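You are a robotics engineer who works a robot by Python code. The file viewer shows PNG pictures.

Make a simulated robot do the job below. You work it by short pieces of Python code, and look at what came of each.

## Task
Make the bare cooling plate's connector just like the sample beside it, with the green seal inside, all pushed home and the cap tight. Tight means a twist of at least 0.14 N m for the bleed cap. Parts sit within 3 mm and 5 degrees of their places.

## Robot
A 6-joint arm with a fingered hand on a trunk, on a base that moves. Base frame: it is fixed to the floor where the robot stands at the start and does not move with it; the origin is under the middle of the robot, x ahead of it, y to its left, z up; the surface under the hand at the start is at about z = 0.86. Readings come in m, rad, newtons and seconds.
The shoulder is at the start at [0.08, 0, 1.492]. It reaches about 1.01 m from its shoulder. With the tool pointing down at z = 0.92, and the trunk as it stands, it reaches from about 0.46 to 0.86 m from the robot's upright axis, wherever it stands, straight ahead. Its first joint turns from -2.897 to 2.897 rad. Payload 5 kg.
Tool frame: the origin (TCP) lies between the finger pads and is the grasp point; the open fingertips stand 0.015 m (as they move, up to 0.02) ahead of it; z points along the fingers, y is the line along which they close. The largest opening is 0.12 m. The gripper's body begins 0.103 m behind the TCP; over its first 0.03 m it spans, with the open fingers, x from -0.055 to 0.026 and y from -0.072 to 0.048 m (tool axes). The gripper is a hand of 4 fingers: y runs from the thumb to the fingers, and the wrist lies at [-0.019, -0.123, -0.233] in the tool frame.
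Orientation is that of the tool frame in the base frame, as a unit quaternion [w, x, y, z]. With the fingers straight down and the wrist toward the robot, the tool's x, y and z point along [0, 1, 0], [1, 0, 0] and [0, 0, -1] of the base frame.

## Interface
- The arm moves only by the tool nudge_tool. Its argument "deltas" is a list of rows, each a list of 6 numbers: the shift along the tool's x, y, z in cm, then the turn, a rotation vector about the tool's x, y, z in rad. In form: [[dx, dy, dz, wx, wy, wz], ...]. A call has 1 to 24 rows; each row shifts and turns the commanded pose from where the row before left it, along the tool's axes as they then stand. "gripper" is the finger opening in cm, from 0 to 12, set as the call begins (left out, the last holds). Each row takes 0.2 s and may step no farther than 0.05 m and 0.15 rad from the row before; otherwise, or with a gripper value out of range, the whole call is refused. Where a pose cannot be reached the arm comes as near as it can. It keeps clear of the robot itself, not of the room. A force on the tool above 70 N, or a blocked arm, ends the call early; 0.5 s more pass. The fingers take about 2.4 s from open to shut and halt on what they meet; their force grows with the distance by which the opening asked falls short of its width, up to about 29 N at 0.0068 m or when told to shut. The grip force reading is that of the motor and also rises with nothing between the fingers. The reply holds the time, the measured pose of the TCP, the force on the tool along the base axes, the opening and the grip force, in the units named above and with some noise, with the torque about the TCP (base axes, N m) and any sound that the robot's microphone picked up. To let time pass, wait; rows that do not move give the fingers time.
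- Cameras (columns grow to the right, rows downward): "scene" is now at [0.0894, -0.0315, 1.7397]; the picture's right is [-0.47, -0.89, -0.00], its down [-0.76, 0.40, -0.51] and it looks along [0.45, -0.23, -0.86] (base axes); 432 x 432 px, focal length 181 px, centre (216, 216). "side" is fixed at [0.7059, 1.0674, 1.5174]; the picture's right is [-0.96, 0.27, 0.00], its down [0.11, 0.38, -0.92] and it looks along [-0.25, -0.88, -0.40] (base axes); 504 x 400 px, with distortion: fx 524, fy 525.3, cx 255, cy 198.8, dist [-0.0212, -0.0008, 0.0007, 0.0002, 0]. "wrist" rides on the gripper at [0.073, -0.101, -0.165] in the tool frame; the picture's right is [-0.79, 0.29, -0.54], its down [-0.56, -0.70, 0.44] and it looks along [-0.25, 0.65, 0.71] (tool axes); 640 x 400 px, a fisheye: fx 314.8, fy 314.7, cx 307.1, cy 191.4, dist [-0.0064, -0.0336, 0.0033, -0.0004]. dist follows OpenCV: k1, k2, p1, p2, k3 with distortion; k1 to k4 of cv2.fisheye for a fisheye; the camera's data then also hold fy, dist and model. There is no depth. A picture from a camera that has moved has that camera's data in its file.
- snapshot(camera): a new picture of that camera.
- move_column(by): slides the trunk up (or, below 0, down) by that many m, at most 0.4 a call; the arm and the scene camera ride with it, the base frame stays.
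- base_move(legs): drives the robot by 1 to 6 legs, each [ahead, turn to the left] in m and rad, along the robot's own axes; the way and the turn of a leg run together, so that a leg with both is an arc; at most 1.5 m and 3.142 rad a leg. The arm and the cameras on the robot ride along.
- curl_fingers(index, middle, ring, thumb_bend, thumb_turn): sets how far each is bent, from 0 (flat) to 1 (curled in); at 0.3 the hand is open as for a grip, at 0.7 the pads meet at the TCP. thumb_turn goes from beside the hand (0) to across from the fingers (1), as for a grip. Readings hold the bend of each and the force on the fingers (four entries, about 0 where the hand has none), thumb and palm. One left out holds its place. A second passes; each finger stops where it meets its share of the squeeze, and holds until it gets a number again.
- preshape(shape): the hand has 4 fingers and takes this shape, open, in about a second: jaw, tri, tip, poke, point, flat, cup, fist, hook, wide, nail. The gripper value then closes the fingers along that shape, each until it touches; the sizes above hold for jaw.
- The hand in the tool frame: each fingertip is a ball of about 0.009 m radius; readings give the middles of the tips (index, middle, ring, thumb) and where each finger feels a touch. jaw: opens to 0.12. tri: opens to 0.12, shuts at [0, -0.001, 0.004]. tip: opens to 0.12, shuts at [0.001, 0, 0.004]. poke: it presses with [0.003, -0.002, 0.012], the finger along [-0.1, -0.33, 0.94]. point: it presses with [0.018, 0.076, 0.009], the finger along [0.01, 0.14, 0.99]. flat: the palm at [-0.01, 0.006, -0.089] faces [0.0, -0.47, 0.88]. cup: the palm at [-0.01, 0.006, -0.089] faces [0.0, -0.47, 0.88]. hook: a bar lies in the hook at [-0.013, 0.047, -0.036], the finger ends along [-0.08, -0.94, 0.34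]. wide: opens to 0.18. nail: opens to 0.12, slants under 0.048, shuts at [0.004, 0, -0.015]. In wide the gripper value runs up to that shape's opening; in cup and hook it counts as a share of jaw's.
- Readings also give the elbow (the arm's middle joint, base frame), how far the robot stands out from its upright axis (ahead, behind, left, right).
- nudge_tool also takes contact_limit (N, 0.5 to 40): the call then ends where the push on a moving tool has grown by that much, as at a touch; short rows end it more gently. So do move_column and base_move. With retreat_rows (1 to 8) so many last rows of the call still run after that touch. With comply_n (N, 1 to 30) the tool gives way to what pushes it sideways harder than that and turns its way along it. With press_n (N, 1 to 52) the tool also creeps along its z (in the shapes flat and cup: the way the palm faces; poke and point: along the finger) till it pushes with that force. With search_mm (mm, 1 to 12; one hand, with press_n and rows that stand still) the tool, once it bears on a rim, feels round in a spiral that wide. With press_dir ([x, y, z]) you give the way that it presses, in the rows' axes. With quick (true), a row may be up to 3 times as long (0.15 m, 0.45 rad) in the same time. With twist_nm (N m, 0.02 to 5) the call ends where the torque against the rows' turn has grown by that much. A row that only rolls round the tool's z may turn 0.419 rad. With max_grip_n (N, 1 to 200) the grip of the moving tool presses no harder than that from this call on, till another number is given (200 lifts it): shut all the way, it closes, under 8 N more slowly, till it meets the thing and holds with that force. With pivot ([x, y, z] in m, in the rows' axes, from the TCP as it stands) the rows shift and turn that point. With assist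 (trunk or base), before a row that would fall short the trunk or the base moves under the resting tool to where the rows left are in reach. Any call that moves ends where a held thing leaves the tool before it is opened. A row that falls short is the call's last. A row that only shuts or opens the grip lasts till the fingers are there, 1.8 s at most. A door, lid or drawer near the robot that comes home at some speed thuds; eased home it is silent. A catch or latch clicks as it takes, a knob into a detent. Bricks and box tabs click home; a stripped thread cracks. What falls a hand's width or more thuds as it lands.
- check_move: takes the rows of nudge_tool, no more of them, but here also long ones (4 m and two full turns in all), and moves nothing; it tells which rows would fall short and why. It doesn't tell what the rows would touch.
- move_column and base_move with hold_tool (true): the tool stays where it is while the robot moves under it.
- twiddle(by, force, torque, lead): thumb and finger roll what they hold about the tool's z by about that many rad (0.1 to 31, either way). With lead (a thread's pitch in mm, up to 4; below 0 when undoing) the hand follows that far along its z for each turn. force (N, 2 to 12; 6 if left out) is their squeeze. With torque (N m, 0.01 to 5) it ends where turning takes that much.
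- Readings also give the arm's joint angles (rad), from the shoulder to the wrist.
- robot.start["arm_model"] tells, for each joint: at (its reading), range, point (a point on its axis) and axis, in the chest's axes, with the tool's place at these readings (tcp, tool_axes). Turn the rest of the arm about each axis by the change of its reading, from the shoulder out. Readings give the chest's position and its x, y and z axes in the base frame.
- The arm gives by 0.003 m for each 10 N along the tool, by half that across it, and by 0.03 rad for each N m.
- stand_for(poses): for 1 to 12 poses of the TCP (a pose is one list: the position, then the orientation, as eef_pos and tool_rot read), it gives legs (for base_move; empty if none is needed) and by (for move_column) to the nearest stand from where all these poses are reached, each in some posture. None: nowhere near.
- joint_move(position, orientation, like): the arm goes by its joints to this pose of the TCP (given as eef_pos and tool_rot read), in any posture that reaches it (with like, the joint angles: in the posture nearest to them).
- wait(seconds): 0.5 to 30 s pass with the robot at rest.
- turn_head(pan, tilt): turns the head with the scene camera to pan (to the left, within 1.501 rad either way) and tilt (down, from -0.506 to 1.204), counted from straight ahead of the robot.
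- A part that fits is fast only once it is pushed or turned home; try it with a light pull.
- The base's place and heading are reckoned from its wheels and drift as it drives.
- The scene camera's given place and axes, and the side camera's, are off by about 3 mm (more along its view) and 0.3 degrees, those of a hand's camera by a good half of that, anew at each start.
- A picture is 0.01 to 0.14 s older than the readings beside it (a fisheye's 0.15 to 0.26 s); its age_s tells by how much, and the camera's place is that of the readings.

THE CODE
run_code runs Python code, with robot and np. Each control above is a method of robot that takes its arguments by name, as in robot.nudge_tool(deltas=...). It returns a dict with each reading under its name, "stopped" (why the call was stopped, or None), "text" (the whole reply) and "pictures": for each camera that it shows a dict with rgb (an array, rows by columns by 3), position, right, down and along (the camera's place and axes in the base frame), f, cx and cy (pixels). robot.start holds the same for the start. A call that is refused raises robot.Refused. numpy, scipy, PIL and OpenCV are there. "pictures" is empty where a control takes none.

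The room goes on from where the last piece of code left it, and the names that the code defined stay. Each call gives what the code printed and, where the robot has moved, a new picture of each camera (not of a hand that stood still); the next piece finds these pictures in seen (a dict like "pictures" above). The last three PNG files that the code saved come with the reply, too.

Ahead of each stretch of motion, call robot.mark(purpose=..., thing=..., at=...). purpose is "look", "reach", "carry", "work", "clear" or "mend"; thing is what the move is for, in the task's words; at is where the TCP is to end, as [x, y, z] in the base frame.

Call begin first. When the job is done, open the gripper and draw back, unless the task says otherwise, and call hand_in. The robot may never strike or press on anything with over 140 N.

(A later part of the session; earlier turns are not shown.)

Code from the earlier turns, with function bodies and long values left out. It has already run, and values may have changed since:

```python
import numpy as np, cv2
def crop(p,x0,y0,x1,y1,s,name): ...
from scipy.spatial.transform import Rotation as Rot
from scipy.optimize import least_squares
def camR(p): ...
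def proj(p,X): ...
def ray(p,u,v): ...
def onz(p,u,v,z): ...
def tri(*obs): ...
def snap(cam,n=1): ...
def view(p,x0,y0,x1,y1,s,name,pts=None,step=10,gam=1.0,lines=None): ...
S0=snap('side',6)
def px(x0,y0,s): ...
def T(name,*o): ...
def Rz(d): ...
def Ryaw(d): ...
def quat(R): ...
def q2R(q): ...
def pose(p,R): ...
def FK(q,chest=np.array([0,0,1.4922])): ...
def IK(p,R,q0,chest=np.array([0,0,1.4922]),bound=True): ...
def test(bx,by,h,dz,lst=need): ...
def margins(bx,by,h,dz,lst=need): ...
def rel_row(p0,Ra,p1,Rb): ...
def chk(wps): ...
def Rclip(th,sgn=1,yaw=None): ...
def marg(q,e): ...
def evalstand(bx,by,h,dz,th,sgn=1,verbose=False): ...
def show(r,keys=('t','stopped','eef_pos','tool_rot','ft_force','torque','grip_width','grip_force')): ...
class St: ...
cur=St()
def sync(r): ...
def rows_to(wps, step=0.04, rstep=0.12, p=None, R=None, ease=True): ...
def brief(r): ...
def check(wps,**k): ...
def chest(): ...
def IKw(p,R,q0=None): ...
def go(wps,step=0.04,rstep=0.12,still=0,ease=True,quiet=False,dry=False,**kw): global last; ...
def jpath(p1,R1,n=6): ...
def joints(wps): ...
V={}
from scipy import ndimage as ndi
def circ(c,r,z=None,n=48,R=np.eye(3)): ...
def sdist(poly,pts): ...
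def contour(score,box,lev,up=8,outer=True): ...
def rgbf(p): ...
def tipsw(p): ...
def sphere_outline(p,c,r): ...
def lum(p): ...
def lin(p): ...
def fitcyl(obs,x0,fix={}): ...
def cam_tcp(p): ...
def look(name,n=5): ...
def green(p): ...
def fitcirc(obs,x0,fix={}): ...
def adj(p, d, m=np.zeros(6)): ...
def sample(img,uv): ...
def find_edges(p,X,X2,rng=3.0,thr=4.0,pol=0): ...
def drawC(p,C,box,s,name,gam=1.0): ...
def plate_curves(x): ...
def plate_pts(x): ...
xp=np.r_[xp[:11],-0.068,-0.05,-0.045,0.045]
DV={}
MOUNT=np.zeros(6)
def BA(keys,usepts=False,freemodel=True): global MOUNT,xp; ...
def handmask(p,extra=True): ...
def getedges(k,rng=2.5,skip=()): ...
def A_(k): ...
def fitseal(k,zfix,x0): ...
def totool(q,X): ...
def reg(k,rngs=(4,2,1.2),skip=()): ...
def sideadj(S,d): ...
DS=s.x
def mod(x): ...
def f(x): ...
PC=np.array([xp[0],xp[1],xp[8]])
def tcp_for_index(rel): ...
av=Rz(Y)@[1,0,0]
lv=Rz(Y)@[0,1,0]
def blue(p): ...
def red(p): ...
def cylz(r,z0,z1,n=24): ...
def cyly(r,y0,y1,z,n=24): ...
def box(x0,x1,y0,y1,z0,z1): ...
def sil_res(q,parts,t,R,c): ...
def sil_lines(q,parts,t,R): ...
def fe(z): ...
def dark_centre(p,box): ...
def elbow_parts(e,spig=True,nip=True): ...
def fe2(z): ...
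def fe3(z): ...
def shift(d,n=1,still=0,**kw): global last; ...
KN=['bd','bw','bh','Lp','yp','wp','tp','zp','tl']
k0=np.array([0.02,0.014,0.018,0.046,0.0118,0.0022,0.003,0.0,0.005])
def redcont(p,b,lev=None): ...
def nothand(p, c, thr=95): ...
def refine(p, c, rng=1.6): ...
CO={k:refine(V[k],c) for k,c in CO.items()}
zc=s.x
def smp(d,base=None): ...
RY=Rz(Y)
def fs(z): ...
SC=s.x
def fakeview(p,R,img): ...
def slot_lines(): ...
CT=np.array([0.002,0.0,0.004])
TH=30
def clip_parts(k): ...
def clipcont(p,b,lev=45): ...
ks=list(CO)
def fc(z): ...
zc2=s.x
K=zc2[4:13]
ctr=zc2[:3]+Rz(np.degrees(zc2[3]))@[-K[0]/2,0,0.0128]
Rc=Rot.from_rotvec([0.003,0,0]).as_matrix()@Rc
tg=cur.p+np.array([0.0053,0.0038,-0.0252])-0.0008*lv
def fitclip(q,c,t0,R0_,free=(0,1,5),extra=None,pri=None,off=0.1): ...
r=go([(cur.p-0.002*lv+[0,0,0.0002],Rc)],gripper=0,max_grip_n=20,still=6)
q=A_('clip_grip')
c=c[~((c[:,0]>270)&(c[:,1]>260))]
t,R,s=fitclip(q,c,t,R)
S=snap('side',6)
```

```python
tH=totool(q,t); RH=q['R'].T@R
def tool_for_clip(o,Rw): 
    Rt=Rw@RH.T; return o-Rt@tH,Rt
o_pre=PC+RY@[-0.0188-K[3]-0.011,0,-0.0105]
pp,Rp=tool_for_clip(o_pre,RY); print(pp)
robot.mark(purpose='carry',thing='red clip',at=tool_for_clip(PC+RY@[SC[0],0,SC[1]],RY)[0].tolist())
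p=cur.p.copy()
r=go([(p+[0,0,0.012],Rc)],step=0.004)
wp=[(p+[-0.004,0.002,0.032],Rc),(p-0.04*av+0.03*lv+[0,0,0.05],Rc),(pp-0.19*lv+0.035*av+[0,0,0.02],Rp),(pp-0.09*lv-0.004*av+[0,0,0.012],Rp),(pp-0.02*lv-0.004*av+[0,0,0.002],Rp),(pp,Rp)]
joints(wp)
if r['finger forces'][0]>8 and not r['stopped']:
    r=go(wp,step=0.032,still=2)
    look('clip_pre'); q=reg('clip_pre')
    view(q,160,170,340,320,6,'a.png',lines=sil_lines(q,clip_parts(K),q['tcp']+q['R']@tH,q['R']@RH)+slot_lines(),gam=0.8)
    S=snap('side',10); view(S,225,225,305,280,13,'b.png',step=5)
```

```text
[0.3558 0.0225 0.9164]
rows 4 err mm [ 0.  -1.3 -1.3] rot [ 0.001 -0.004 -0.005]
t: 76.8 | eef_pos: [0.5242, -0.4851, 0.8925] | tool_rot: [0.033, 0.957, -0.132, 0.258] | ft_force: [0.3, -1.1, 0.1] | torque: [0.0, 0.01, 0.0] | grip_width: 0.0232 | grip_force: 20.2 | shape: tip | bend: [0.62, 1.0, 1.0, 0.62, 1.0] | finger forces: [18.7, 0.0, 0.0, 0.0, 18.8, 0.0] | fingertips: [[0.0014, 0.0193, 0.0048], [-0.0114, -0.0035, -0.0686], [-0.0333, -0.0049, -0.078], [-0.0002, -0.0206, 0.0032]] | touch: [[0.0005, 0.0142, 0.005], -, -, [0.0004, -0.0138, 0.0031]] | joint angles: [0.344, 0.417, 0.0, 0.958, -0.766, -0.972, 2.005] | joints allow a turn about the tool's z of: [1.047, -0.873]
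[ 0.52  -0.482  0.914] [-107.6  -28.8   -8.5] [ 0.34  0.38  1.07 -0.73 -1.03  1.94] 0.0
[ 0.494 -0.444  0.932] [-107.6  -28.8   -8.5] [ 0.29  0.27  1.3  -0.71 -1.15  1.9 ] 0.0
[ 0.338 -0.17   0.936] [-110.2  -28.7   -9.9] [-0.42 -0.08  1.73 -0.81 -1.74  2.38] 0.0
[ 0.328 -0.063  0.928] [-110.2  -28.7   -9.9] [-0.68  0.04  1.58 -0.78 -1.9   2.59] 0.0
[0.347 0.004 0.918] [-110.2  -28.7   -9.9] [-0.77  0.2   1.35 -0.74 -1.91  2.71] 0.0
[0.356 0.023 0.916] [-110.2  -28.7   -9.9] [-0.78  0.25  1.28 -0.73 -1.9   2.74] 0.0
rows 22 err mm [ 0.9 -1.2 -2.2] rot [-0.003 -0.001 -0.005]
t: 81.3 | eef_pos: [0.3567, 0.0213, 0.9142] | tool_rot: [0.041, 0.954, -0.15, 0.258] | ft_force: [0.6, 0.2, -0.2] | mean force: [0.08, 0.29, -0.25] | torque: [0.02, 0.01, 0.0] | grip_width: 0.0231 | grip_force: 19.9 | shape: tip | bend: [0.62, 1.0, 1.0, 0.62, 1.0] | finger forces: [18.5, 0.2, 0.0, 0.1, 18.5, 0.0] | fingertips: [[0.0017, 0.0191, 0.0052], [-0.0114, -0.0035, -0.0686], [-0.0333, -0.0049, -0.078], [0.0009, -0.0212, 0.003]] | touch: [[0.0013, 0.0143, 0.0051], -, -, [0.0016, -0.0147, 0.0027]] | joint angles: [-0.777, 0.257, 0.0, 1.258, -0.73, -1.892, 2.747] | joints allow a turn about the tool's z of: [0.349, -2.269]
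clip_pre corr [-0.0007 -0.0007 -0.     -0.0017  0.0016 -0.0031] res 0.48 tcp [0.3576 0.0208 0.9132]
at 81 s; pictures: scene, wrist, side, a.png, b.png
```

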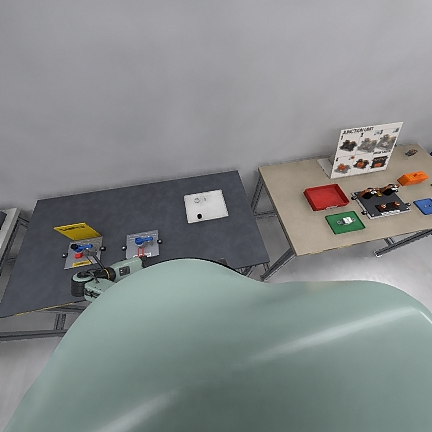

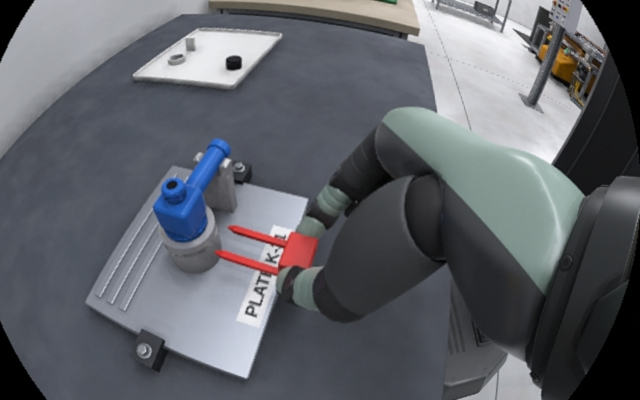

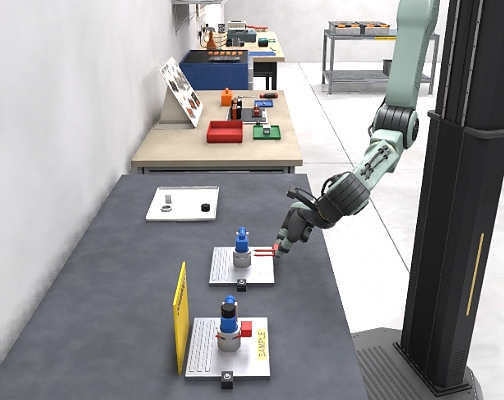

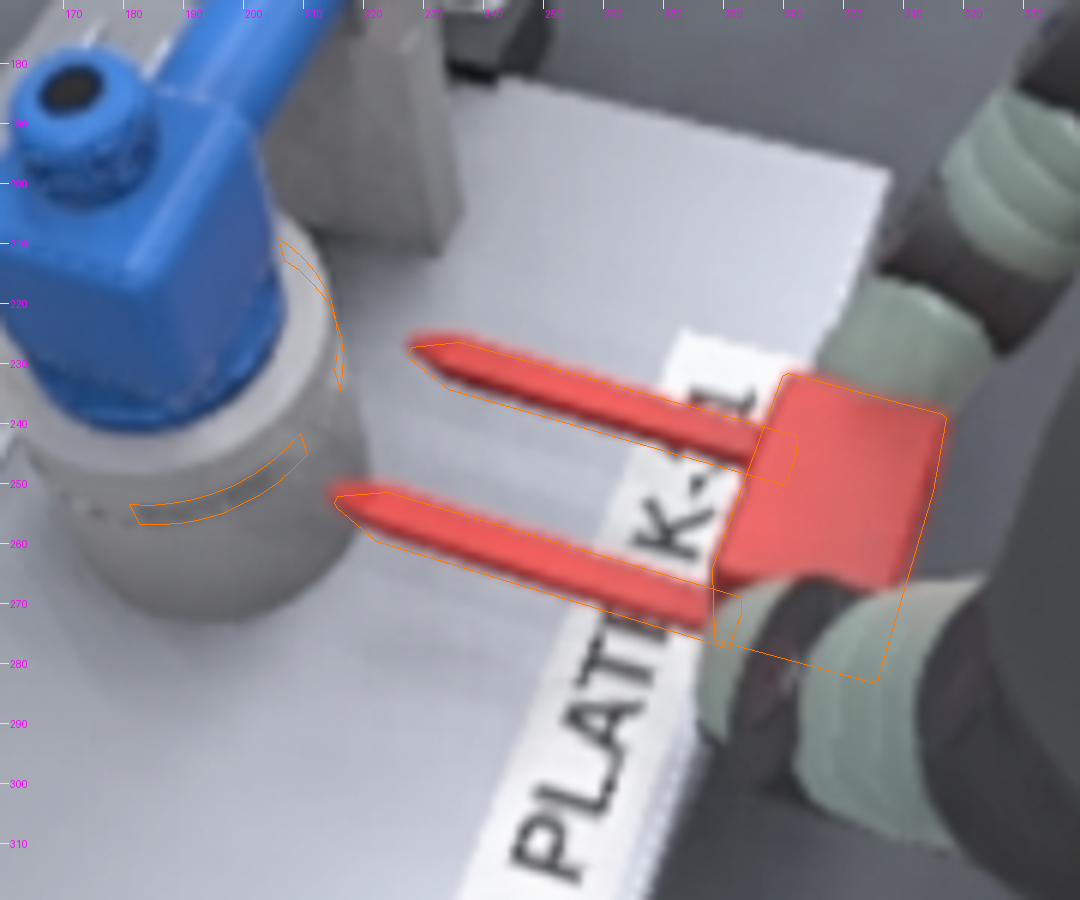

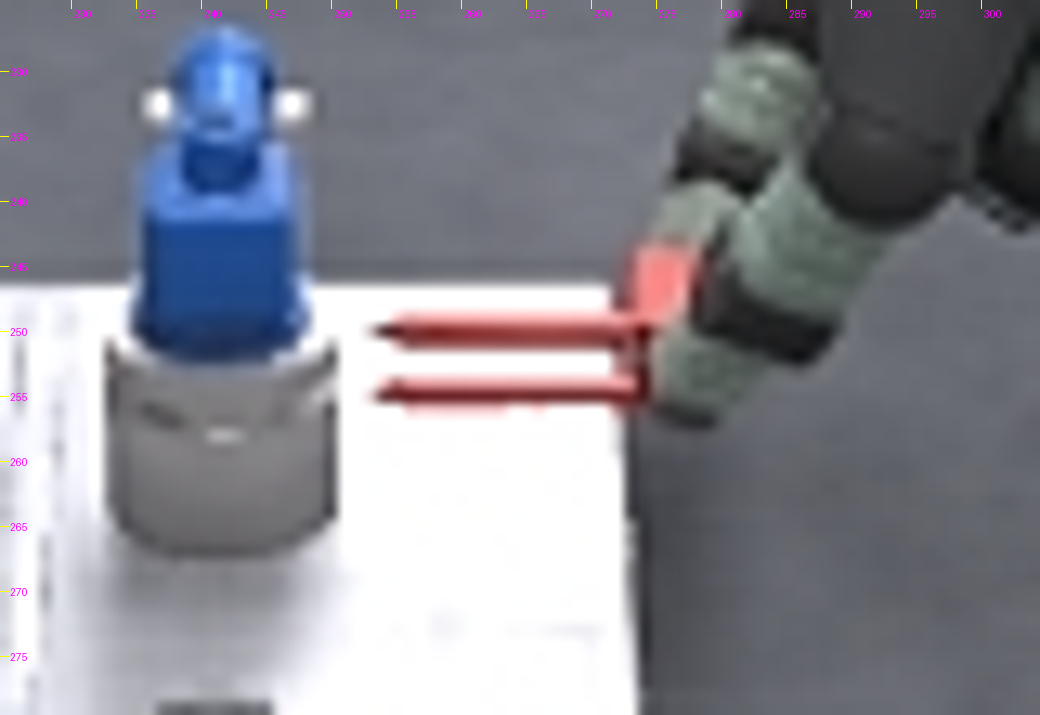

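```python
S3=S
keys=['port_short','seal2_hi','seal2_lo','seal_port','seal_in','elbow_port','after_elbow','clip_pre']
for rng in (2,1.2):
    for k in keys: getedges(k,rng)
    s=BA(keys)
print(xp,np.degrees(xp[2]),MOUNT); [print(k,DV[k]) for k in keys]
Y=np.degrees(xp[2]); RY=Rz(Y); av=RY[:,0]; lv=RY[:,1]; PC=np.array([xp[0],xp[1],xp[8]])
q=A_('clip_pre'); drawC(q,plate_curves(xp),(80,140,330,390),4,'a.png')
# side camera against the same model, by edges
def regside(S,d0):
    d=d0.copy()
    for it in range(3):
        qs=sideadj(S,d); C=plate_curves(xp); Es={}
        for c in ('near','far','left','right','base'):
            u,nn,ok=find_edges(qs,*C[c],1.5,thr=10)
            if c=='base':
                rad=C[c][0][:,:2]-xp[:2]; ok&=(rad@lv[:2])/0.022>0.2
            Es[c]=(u,nn,ok)
        def f(d):
            qs=sideadj(S,d); o=np.concatenate([((proj(qs,C[c][0][ok])-u[ok])*nn[ok]).sum(1)/0.2 for c,(u,nn,ok) in Es.items()])
            return np.r_[np.sign(o)*np.sqrt(np.log1p(o**2)),d[:3]/0.008,d[3:]/0.006]
        d=least_squares(f,d,x_scale=1e-3).x
    return d
DS2=regside(S0,DS); print(DS,DS2)
view(sideadj(S0,DS2),200,235,285,290,12,'b.png',pts=np.concatenate([v[0] for k,v in plate_curves(xp).items() if not k.startswith('lab')]),lines=slot_lines()[1:])
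```

```text
[ 0.4444 -0.0019 -0.2689 -0.0744  0.0739 -0.0845  0.084   0.8728  0.911   0.022   0.014  -0.0703 -0.0529 -0.0451  0.0451] -15.406516034138772 [ 0.0006 -0.0029 -0.0005  0.0012 -0.0005 -0.0011]
port_short [ 0.0007 -0.001   0.0008  0.0022 -0.0006  0.0006]
seal2_hi [ 0.     -0.      0.0003  0.0005  0.0012  0.0015]
seal2_lo [0.0004 0.0002 0.0017 0.0021 0.0002 0.0013]
seal_port [-0.0006 -0.0003 -0.0013 -0.0015  0.0017 -0.0014]
seal_in [-0.0006  0.0002 -0.0002 -0.0009  0.0015 -0.0007]
elbow_port [ 0.0001  0.0007 -0.0012 -0.0016  0.0011 -0.0005]
after_elbow [ 0.0004  0.0004 -0.0006 -0.0006  0.0001  0.0005]
clip_pre [-0.0004 -0.0002  0.0005 -0.0025  0.0004 -0.0024]
[ 0.0035 -0.0033 -0.0017  0.0011 -0.0014  0.0025] [ 0.0097 -0.0037  0.0076  0.0071  0.0008 -0.0006]
at 81 s; pictures: a.png, b.png
```

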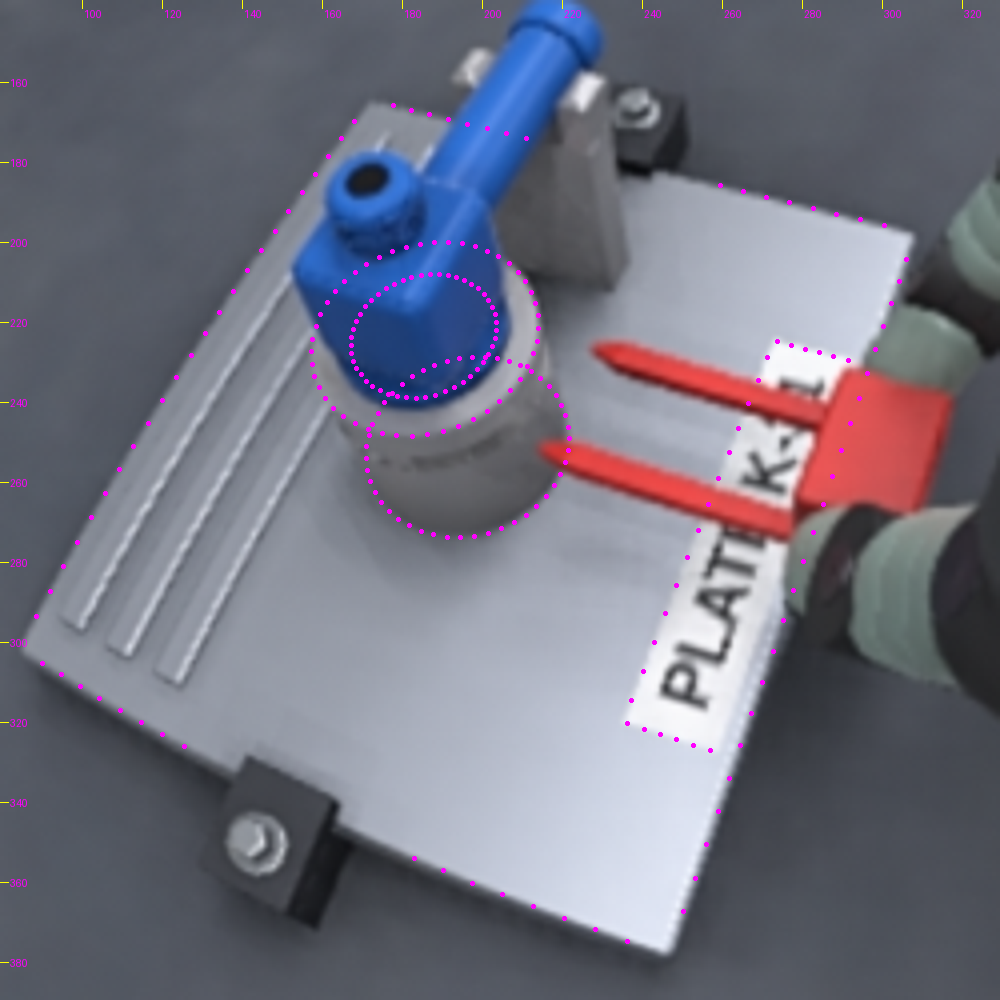

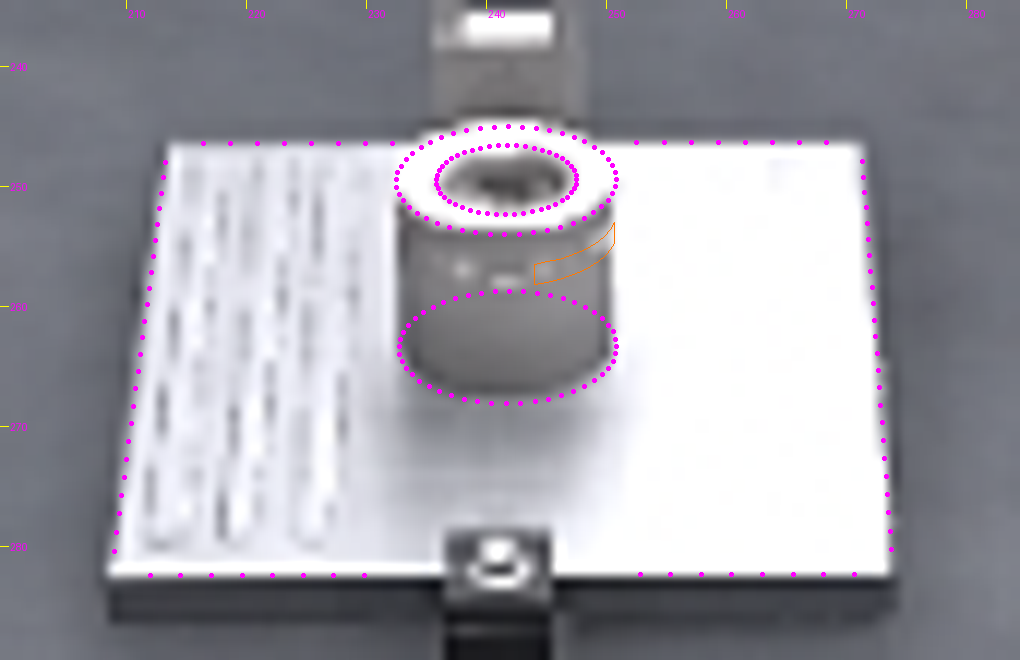

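```python
def prong_obs(S,us,bands):
    G=rgbf(S)[...,1]; out=[]
    for u in us:
        row=[]
        for v0,v1 in bands:
            col=G[:,u-1:u+2].mean(1); vv=np.arange(v0,v1,0.05); pr=ndi.map_coordinates(col,[vv],order=3)
            m=pr<215; row.append((vv[m].min(),vv[m].max()))
        out.append(row)
    return np.array(out)
us=np.array([258,261,264,267,269]); po=prong_obs(S3,us,[(247.2,252.3),(252.4,257.5)]); print(po.reshape(len(us),-1),po.mean(2))
SQ=sideadj(S3,DS2)
def side_extra(SQ,us,po,sig=0.15):
    def ex(P,t,R):
        o=[]
        for j,s in enumerate((-1,1)):
            L=proj(SQ,t+np.array([[0,s*K[4],K[7]+K[6]/2],[K[3],s*K[4],K[7]+K[6]/2]])@R.T)
            o.append((L[0,1]+(us-L[0,0])*(L[1,1]-L[0,1])/(L[1,0]-L[0,0])-po[:,j].mean(1))/sig)
        return np.tile(np.concatenate(o),4)
    return ex
def report(t,R):
    print('origin (a,l,z) mm',np.round(RY.T@(t-PC)*1000,1),'rot(a,l,z) deg',np.round(np.degrees(Rot.from_matrix(RY.T@R).as_rotvec()),2))
    for s in (-1,1): print('  tip',s,np.round(RY.T@(t+R@[K[3],s*K[4],K[7]+K[6]/2]-PC)*1000,1))
c=clipcont(q,(208,215,325,290),50); c=c[~((c[:,0]>270)&(c[:,1]>260))]; print(len(c))
t0,R0_=q['tcp']+q['R']@tH,q['R']@RH; report(t0,R0_)
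for ex in (None,side_extra(SQ,us,po)):
    t,R,s=fitclip(q,c,t0,R0_,free=range(6),extra=ex,pri=lambda t,R,x:np.r_[x[:3]/0.002,x[3:]/0.04]); report(t,R); print(np.median(abs(s.fun)))
view(q,200,205,330,295,8,'a.png',lines=sil_lines(q,clip_parts(K),t,R)+slot_lines(),gam=0.8)
view(SQ,228,235,290,272,16,'b.png',lines=sil_lines(SQ,clip_parts(K),t,R)+slot_lines()[1:])
```

```text
[[248.6  251.7  253.55 256.1 ]
 [248.6  251.7  253.55 256.15]
 [248.65 251.7  253.6  255.95]
 [248.65 251.7  253.6  255.85]
 [248.65 251.7  253.6  255.8 ]] [[250.15  254.825]
 [250.15  254.85 ]
 [250.175 254.775]
 [250.175 254.725]
 [250.175 254.7  ]]
445
origin (a,l,z) mm [-75.6  -0.8 -14. ] rot(a,l,z) deg [-0.46 -0.14 -0.49]
  tip -1 [-27.7 -12.7 -12. ]
  tip 1 [-27.5  10.3 -12.2]
origin (a,l,z) mm [-75.8   0.4 -10.3] rot(a,l,z) deg [ 0.27 -0.23 -1.53]
  tip -1 [-28.1 -12.4  -8.4]
  tip 1 [-27.5  10.5  -8.3]
0.21898489101033347
origin (a,l,z) mm [-75.8   0.5 -10.1] rot(a,l,z) deg [ 0.37 -0.06 -1.6 ]
  tip -1 [-28.2 -12.4  -8.3]
  tip 1 [-27.5  10.6  -8.2]
0.22113084310966655
at 81 s; pictures: a.png, b.png
```

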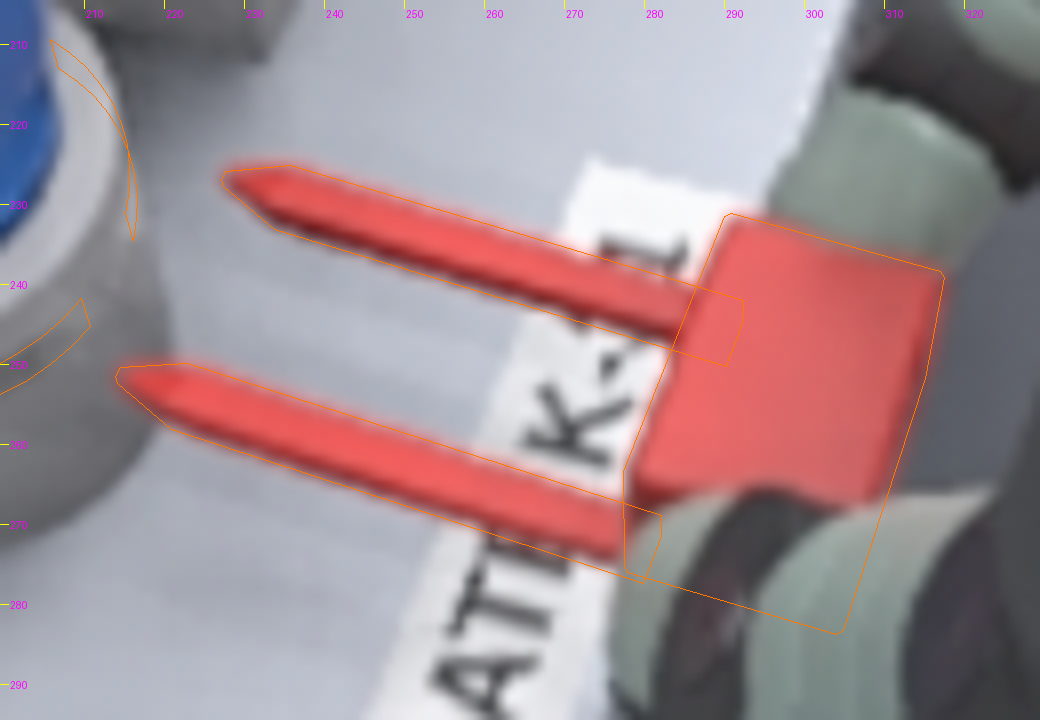

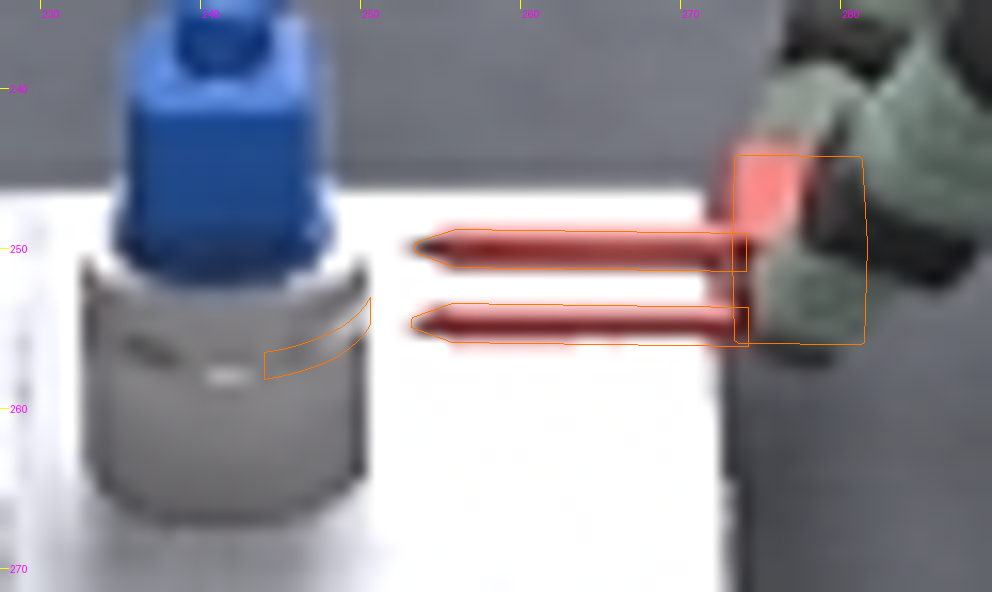

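```python
def clip_move(t,R,q,o_rel,Rw=None):
    Rw=RY if Rw is None else Rw
    dR=Rw@R.T; o=PC+RY@np.array(o_rel)
    newtcp=o+dR@(q['tcp']-t)
    return cur.p+(newtcp-q['tcp']),dR@cur.R
robot.mark(purpose='work',thing='red clip',at=(cur.p+0.053*av).tolist())
p1,R1=clip_move(t,R,q,[-0.0205-K[3],0,-0.0109])
r=go([(p1,R1)],step=0.003,rstep=0.02,ease=False,contact_limit=3,still=2)
def measure_clip(name,t,R,side=True,umin=252,fig=True):
    look(name); q=reg(name); S=snap('side',10); SQ=sideadj(S,DS2)
    c=clipcont(q,(205,215,325,290),50); c=c[~((c[:,0]>270)&(c[:,1]>260))]
    t0,R0_=q['tcp']+q['R']@tH,q['R']@RH
    ex=None
    if side:
        ue=proj(SQ,t0)[0][0]; us=np.arange(int(max(umin,proj(SQ,t0+R0_@[K[3]-0.008,0,0])[0][0])+1),int(min(ue-2,270)),3)
        v=proj(SQ,t0+np.array([[0.02,-K[4],0.0018],[0.02,K[4],0.0018]])@R0_.T)[:,1]
        po=prong_obs(S,us,[(v[0]-2.4,v[0]+2.3),(v[1]-2.3,v[1]+2.5)]); ex=side_extra(SQ,us,po); print(np.round(po.mean(2).T,2))
    t,R,s=fitclip(q,c,t0,R0_,free=range(6),extra=ex,pri=lambda t,R,x:np.r_[x[:3]/0.001,x[3:]/0.02]); report(t,R)
    view(q,170,195,330,305,6.5,'a.png',lines=sil_lines(q,clip_parts(K),t,R)+slot_lines() if fig else None,gam=0.8)
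    view(SQ,225,230,290,272,16,'b.png',step=5)
    return q,t,R
tH=totool(q,t); RH=q['R'].T@R
q,t,R=measure_clip('clip_mouth',t,R)
```

```text
rows 5 err mm [ 1.9 -0.2 -3.6] rot [-0.003  0.    -0.003]
t: 82.5 | eef_pos: [0.3647, 0.0196, 0.912] | tool_rot: [0.04, 0.956, -0.135, 0.257] | ft_force: [-0.1, 0.5, -0.6] | mean force: [-0.04, -0.1, -0.33] | torque: [0.03, 0.01, -0.02] | grip_width: 0.0231 | grip_force: 19.4 | shape: tip | bend: [0.62, 1.0, 1.0, 0.62, 1.0] | finger forces: [18.5, 0.0, 0.0, 0.0, 18.4, 0.0] | fingertips: [[0.0017, 0.0191, 0.0052], [-0.0114, -0.0035, -0.0686], [-0.0333, -0.0049, -0.078], [0.0009, -0.0212, 0.003]] | touch: [[0.0008, 0.0141, 0.0046], -, -, [0.0006, -0.0138, 0.0031]] | joint angles: [-0.766, 0.255, 0.0, 1.258, -0.742, -1.868, 2.714] | joints allow a turn about the tool's z of: [0.349, -2.269]
clip_mouth corr [-0.0007  0.0006  0.0004 -0.0027  0.0011 -0.0017] res 0.48 tcp [0.365  0.0194 0.9127]
[[250.99 251.02 251.02 250.77 250.74]
 [255.63 255.65 255.63 255.55 255.53]]
origin (a,l,z) mm [-68.5   0.7 -11.5] rot(a,l,z) deg [0.2  0.21 0.07]
  tip -1 [-20.5 -10.7  -9.9]
  tip 1 [-20.5  12.3  -9.8]
at 83 s; pictures: scene, wrist, side, a.png, b.png
```

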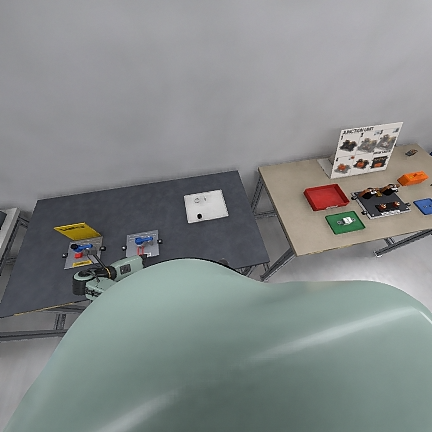

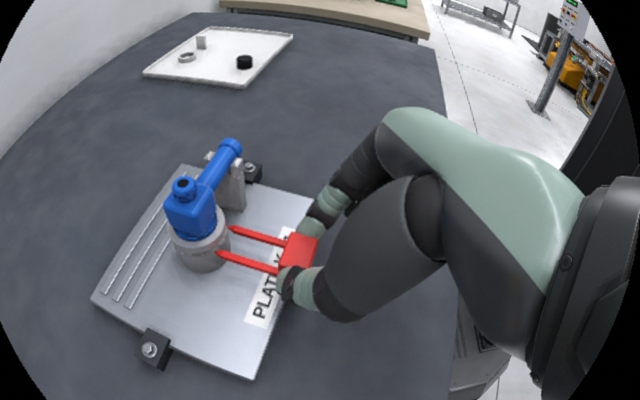

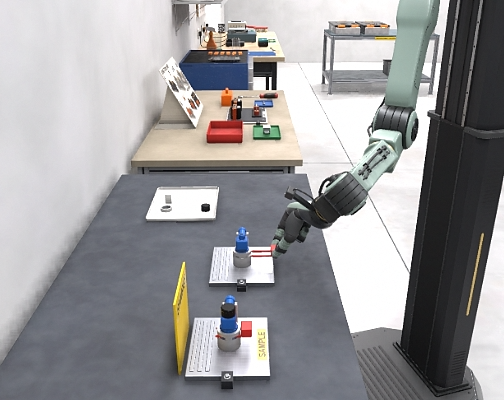

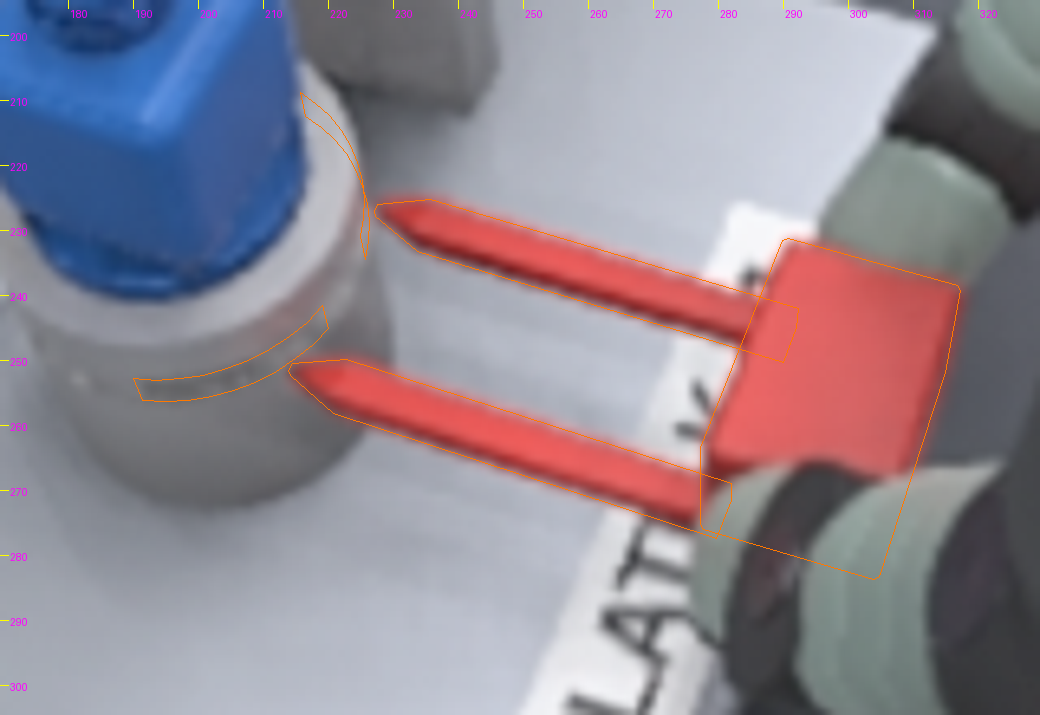

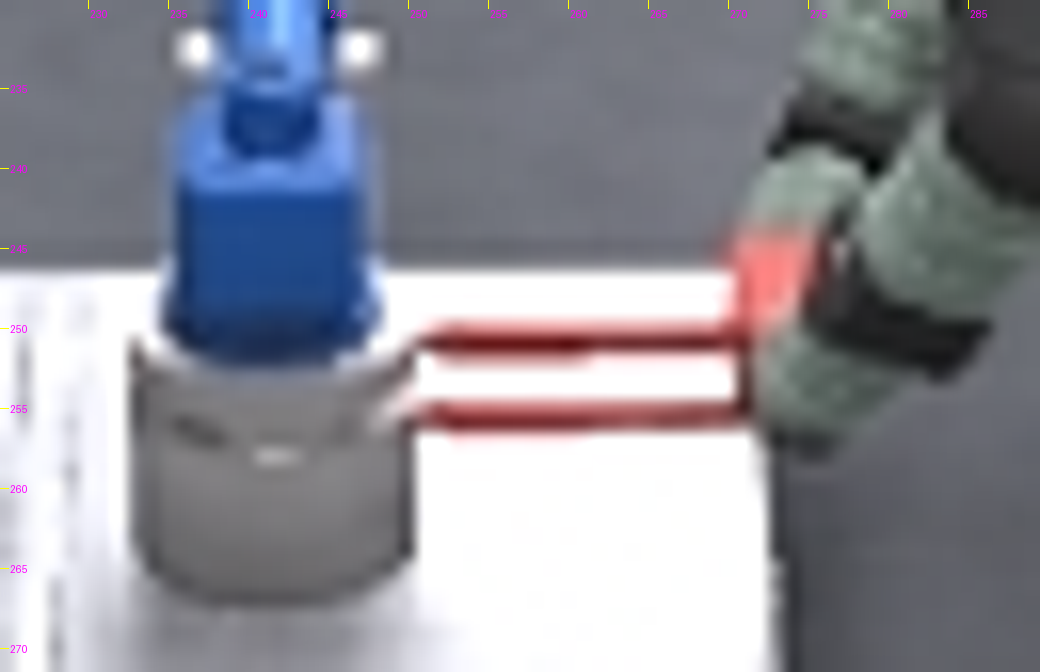

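```python
p0_=cur.p-0.0007*lv+np.array([0,0,0.0005])
Rk=cur.R.copy()
r=go([(p0_+0.001*av,Rk),(p0_+0.016*av,Rk)],step=0.0016,ease=False,contact_limit=4,still=2)
q,t,R=measure_clip('clip_in1',t,R)
print('force a,l,z',RY.T@np.array(r.get('mean force',r['ft_force'])))
```

```text
rows 13 err mm [ 1.6 -0.1 -3.5] rot [-0.003  0.    -0.003]
t: 85.3 | eef_pos: [0.3796, 0.0148, 0.9126] | tool_rot: [0.04, 0.956, -0.135, 0.257] | ft_force: [0.3, 0.8, -0.3] | mean force: [0.09, -0.16, 0.06] | torque: [-0.02, -0.03, 0.03] | grip_width: 0.0231 | grip_force: 19.9 | shape: tip | bend: [0.62, 1.0, 1.0, 0.62, 1.0] | finger forces: [18.5, 0.0, 0.0, 0.1, 18.7, 0.1] | fingertips: [[0.0017, 0.0191, 0.0052], [-0.0114, -0.0035, -0.0686], [-0.0333, -0.0049, -0.078], [0.0009, -0.0212, 0.003]] | touch: [[0.0012, 0.0144, 0.0041], -, -, [0.0016, -0.014, 0.0023]] | joint angles: [-0.738, 0.278, 0.0, 1.227, -0.749, -1.841, 2.698] | joints allow a turn about the tool's z of: [0.349, -2.094]
clip_in1 corr [-0.0014  0.0012  0.0003 -0.0014  0.0011 -0.0012] res 0.42 tcp [0.3804 0.0152 0.9131]
[[250.75 250.65 250.65]
 [255.21 255.18 255.18]]
origin (a,l,z) mm [-52.7   1.  -10.6] rot(a,l,z) deg [ 0.44  0.12 -0.18]
  tip -1 [ -4.7 -10.7  -9. ]
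  tip 1 [-4.6 12.3 -8.8]
force a,l,z [ 0.1293 -0.1303  0.06  ]
at 85 s; pictures: scene, wrist, side, a.png, b.png
```

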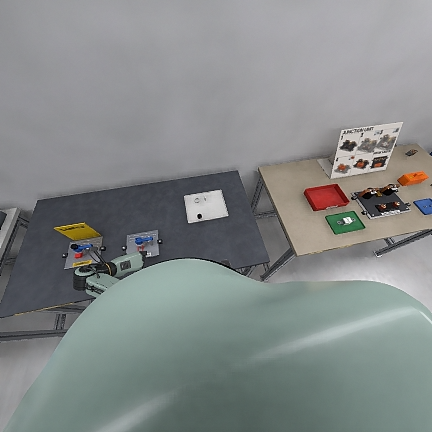

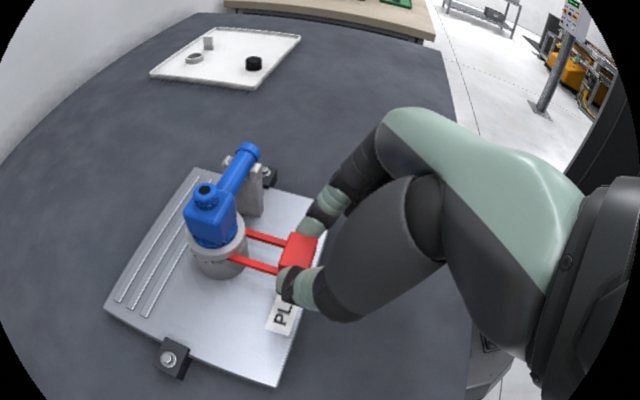

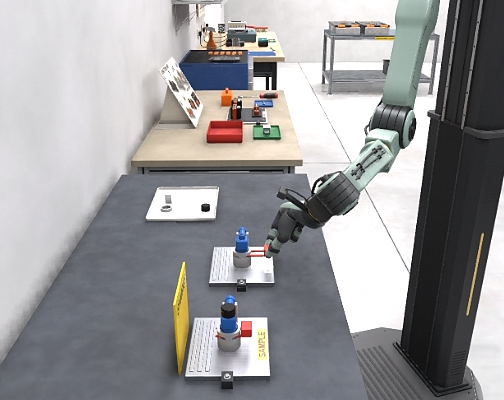

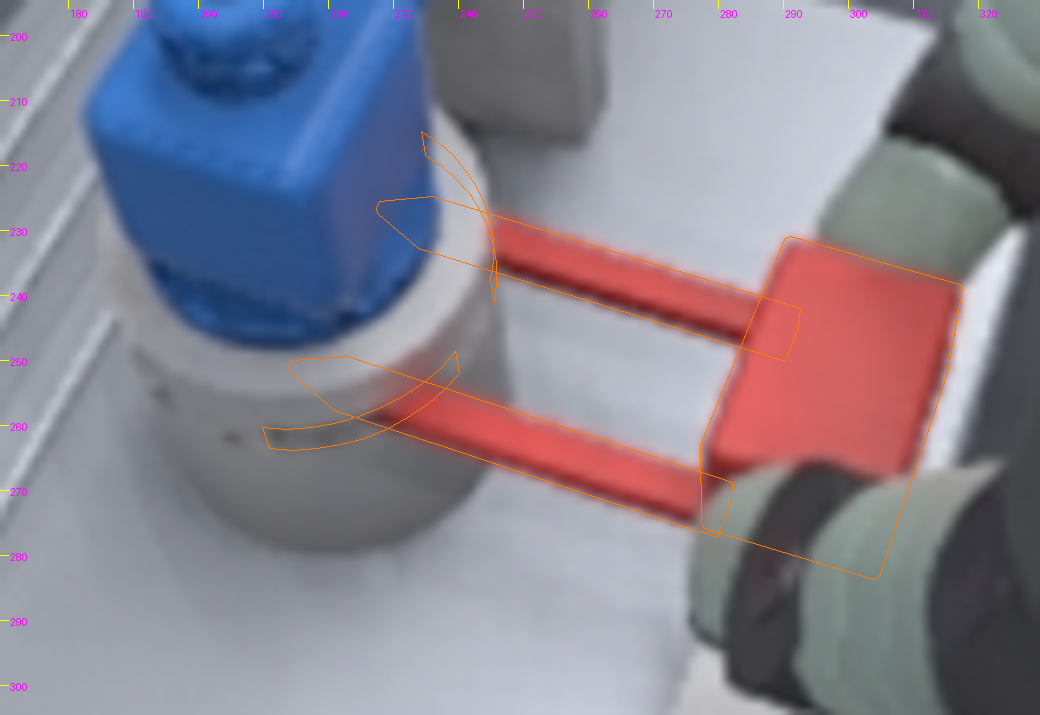

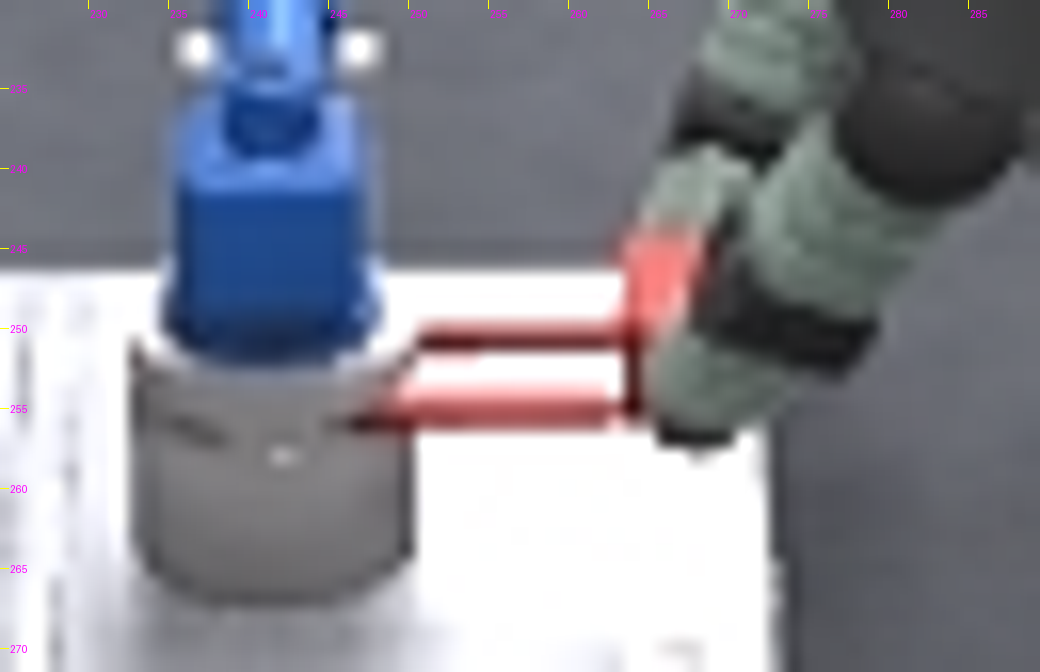

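```python
p0_=cur.p-0.0008*lv+np.array([0,0,-0.0002])
r=go([(p0_+0.002*av,Rk),(p0_+0.033*av,Rk)],step=0.002,ease=False,contact_limit=6,still=2)
q,t,R=measure_clip('clip_in2',t,R,side=False)
print('force a,l,z',RY.T@np.array(r.get('mean force',r['ft_force'])))
```

```text
rows 19 err mm [-0.4 -0.5 -1.6] rot [-0.001  0.002 -0.   ]
t: 89.3 | eef_pos: [0.4092, 0.0048, 0.9143] | tool_rot: [0.039, 0.956, -0.134, 0.256] | ft_force: [-3.7, 2.3, 0.9] | mean force: [-3.17, 2.61, 0.66] | torque: [0.07, 0.01, 0.07] | grip_width: 0.0231 | grip_force: 20.0 | shape: tip | bend: [0.62, 1.0, 1.0, 0.62, 1.0] | finger forces: [18.1, 0.0, 0.0, 0.0, 19.8, 0.1] | fingertips: [[0.0009, 0.019, 0.0055], [-0.0114, -0.0035, -0.0686], [-0.0333, -0.0049, -0.078], [0.0003, -0.0206, 0.0028]] | touch: [[0.0012, 0.0143, 0.0052], -, -, [-0.0005, -0.014, 0.0031]] | joint angles: [-0.682, 0.323, 0.0, 1.162, -0.757, -1.789, 2.669] | joints allow a turn about the tool's z of: [0.349, -2.094]
clip_in2 corr [-0.0013  0.0007 -0.0003 -0.0014  0.0004 -0.0016] res 0.25 tcp [0.4097 0.0056 0.9138]
origin (a,l,z) mm [-22.4  -0.3 -10.2] rot(a,l,z) deg [-0.66  0.47  1.16]
  tip -1 [ 25.8 -10.8  -8.7]
  tip 1 [25.3 12.2 -9. ]
force a,l,z [-3.7495  1.674   0.66  ]
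at 89 s; pictures: scene, wrist, side, a.png, b.png
```

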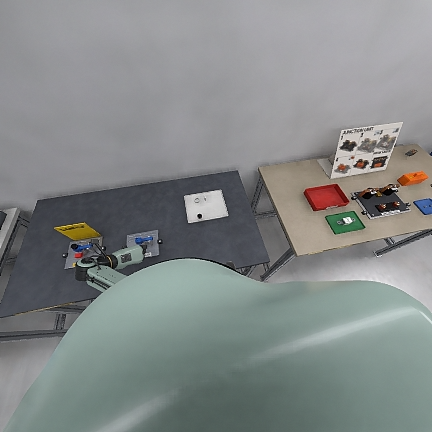

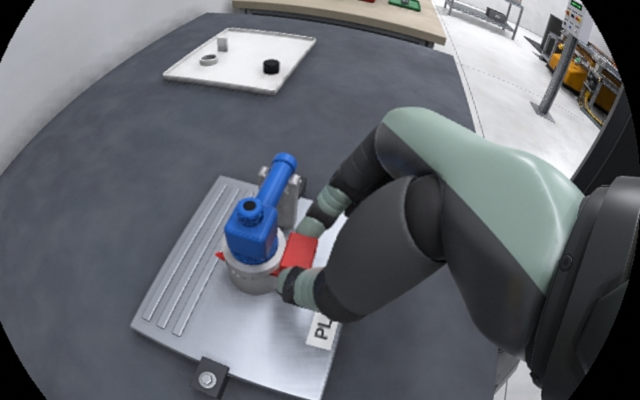

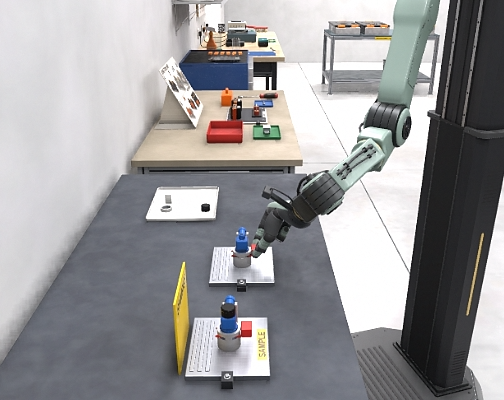

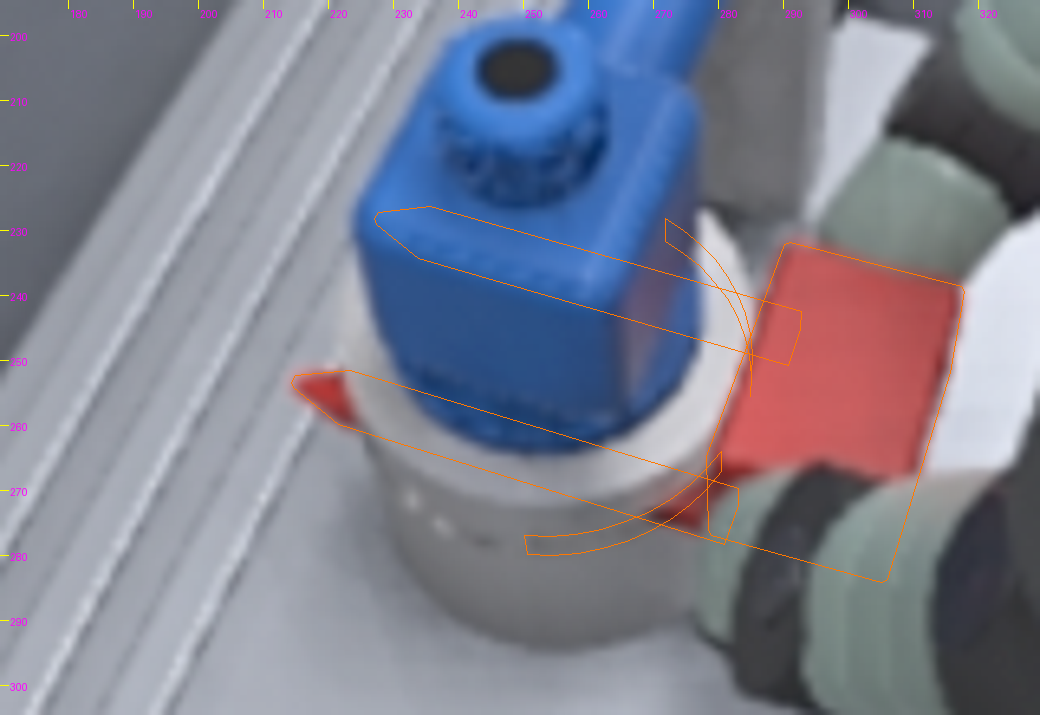

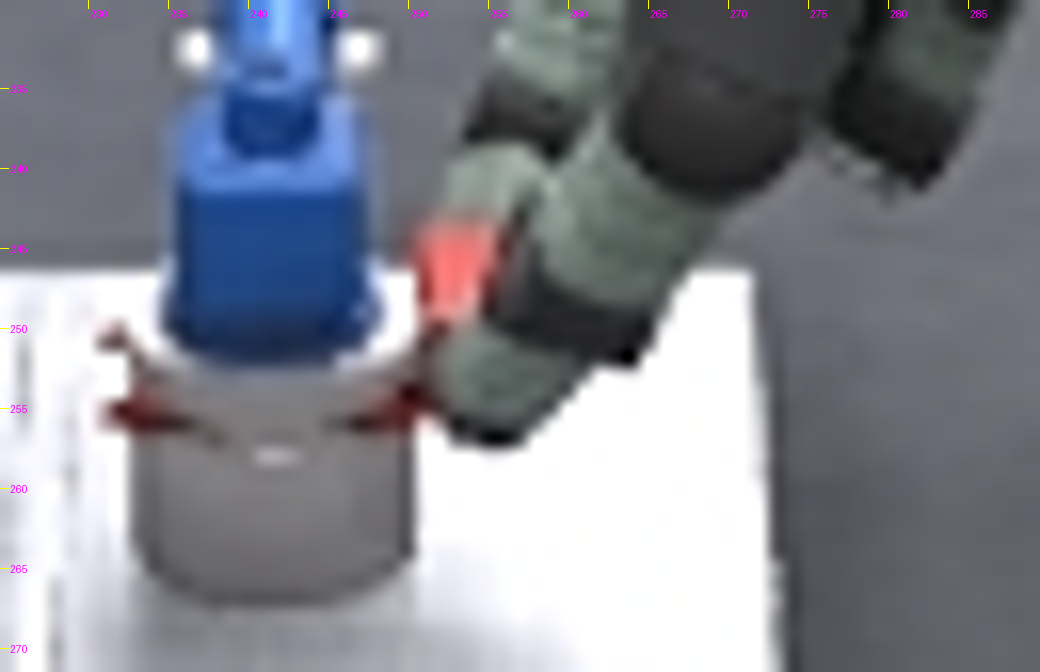

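```python
r=robot.nudge_tool(deltas=[[0.]*6]*7,press_n=14,press_dir=(Rk.T@av).tolist()); last=r; brief(r); sync(r)
print('force a,l,z',RY.T@np.array(r['ft_force']))
q,t,R=measure_clip('clip_in3',t,R,side=False,fig=False)
```

```text
t: 90.9 | eef_pos: [0.411, 0.0051, 0.9126] | tool_rot: [0.04, 0.957, -0.134, 0.254] | ft_force: [-13.3, 4.7, 1.8] | mean force: [-9.91, 4.01, 2.2] | torque: [0.07, 0.03, 0.1] | grip_width: 0.0232 | grip_force: 20.5 | shape: tip | bend: [0.62, 1.0, 1.0, 0.62, 1.0] | finger forces: [18.9, 0.1, 0.0, 0.0, 21.1, 0.1] | fingertips: [[0.0009, 0.019, 0.0055], [-0.0114, -0.0035, -0.0686], [-0.0333, -0.0049, -0.078], [-0.0005, -0.0203, 0.0036]] | touch: [[0.0007, 0.0138, 0.0045], -, -, [-0.0011, -0.0138, 0.0031]] | joint angles: [-0.675, 0.328, 0.0, 1.154, -0.756, -1.785, 2.663] | joints allow a turn about the tool's z of: [0.349, -2.094]
force a,l,z [-14.0707   0.9978   1.8   ]
clip_in3 corr [-0.0003  0.0001  0.     -0.0013  0.0003 -0.001 ] res 0.22 tcp [0.4111 0.0047 0.9143]
origin (a,l,z) mm [-22.3  -1.1 -10.3] rot(a,l,z) deg [-0.43  0.6   2.88]
  tip -1 [ 26.3 -10.2  -9. ]
  tip 1 [25.1 12.7 -9.1]
at 91 s; pictures: scene, wrist, side, a.png, b.png
```

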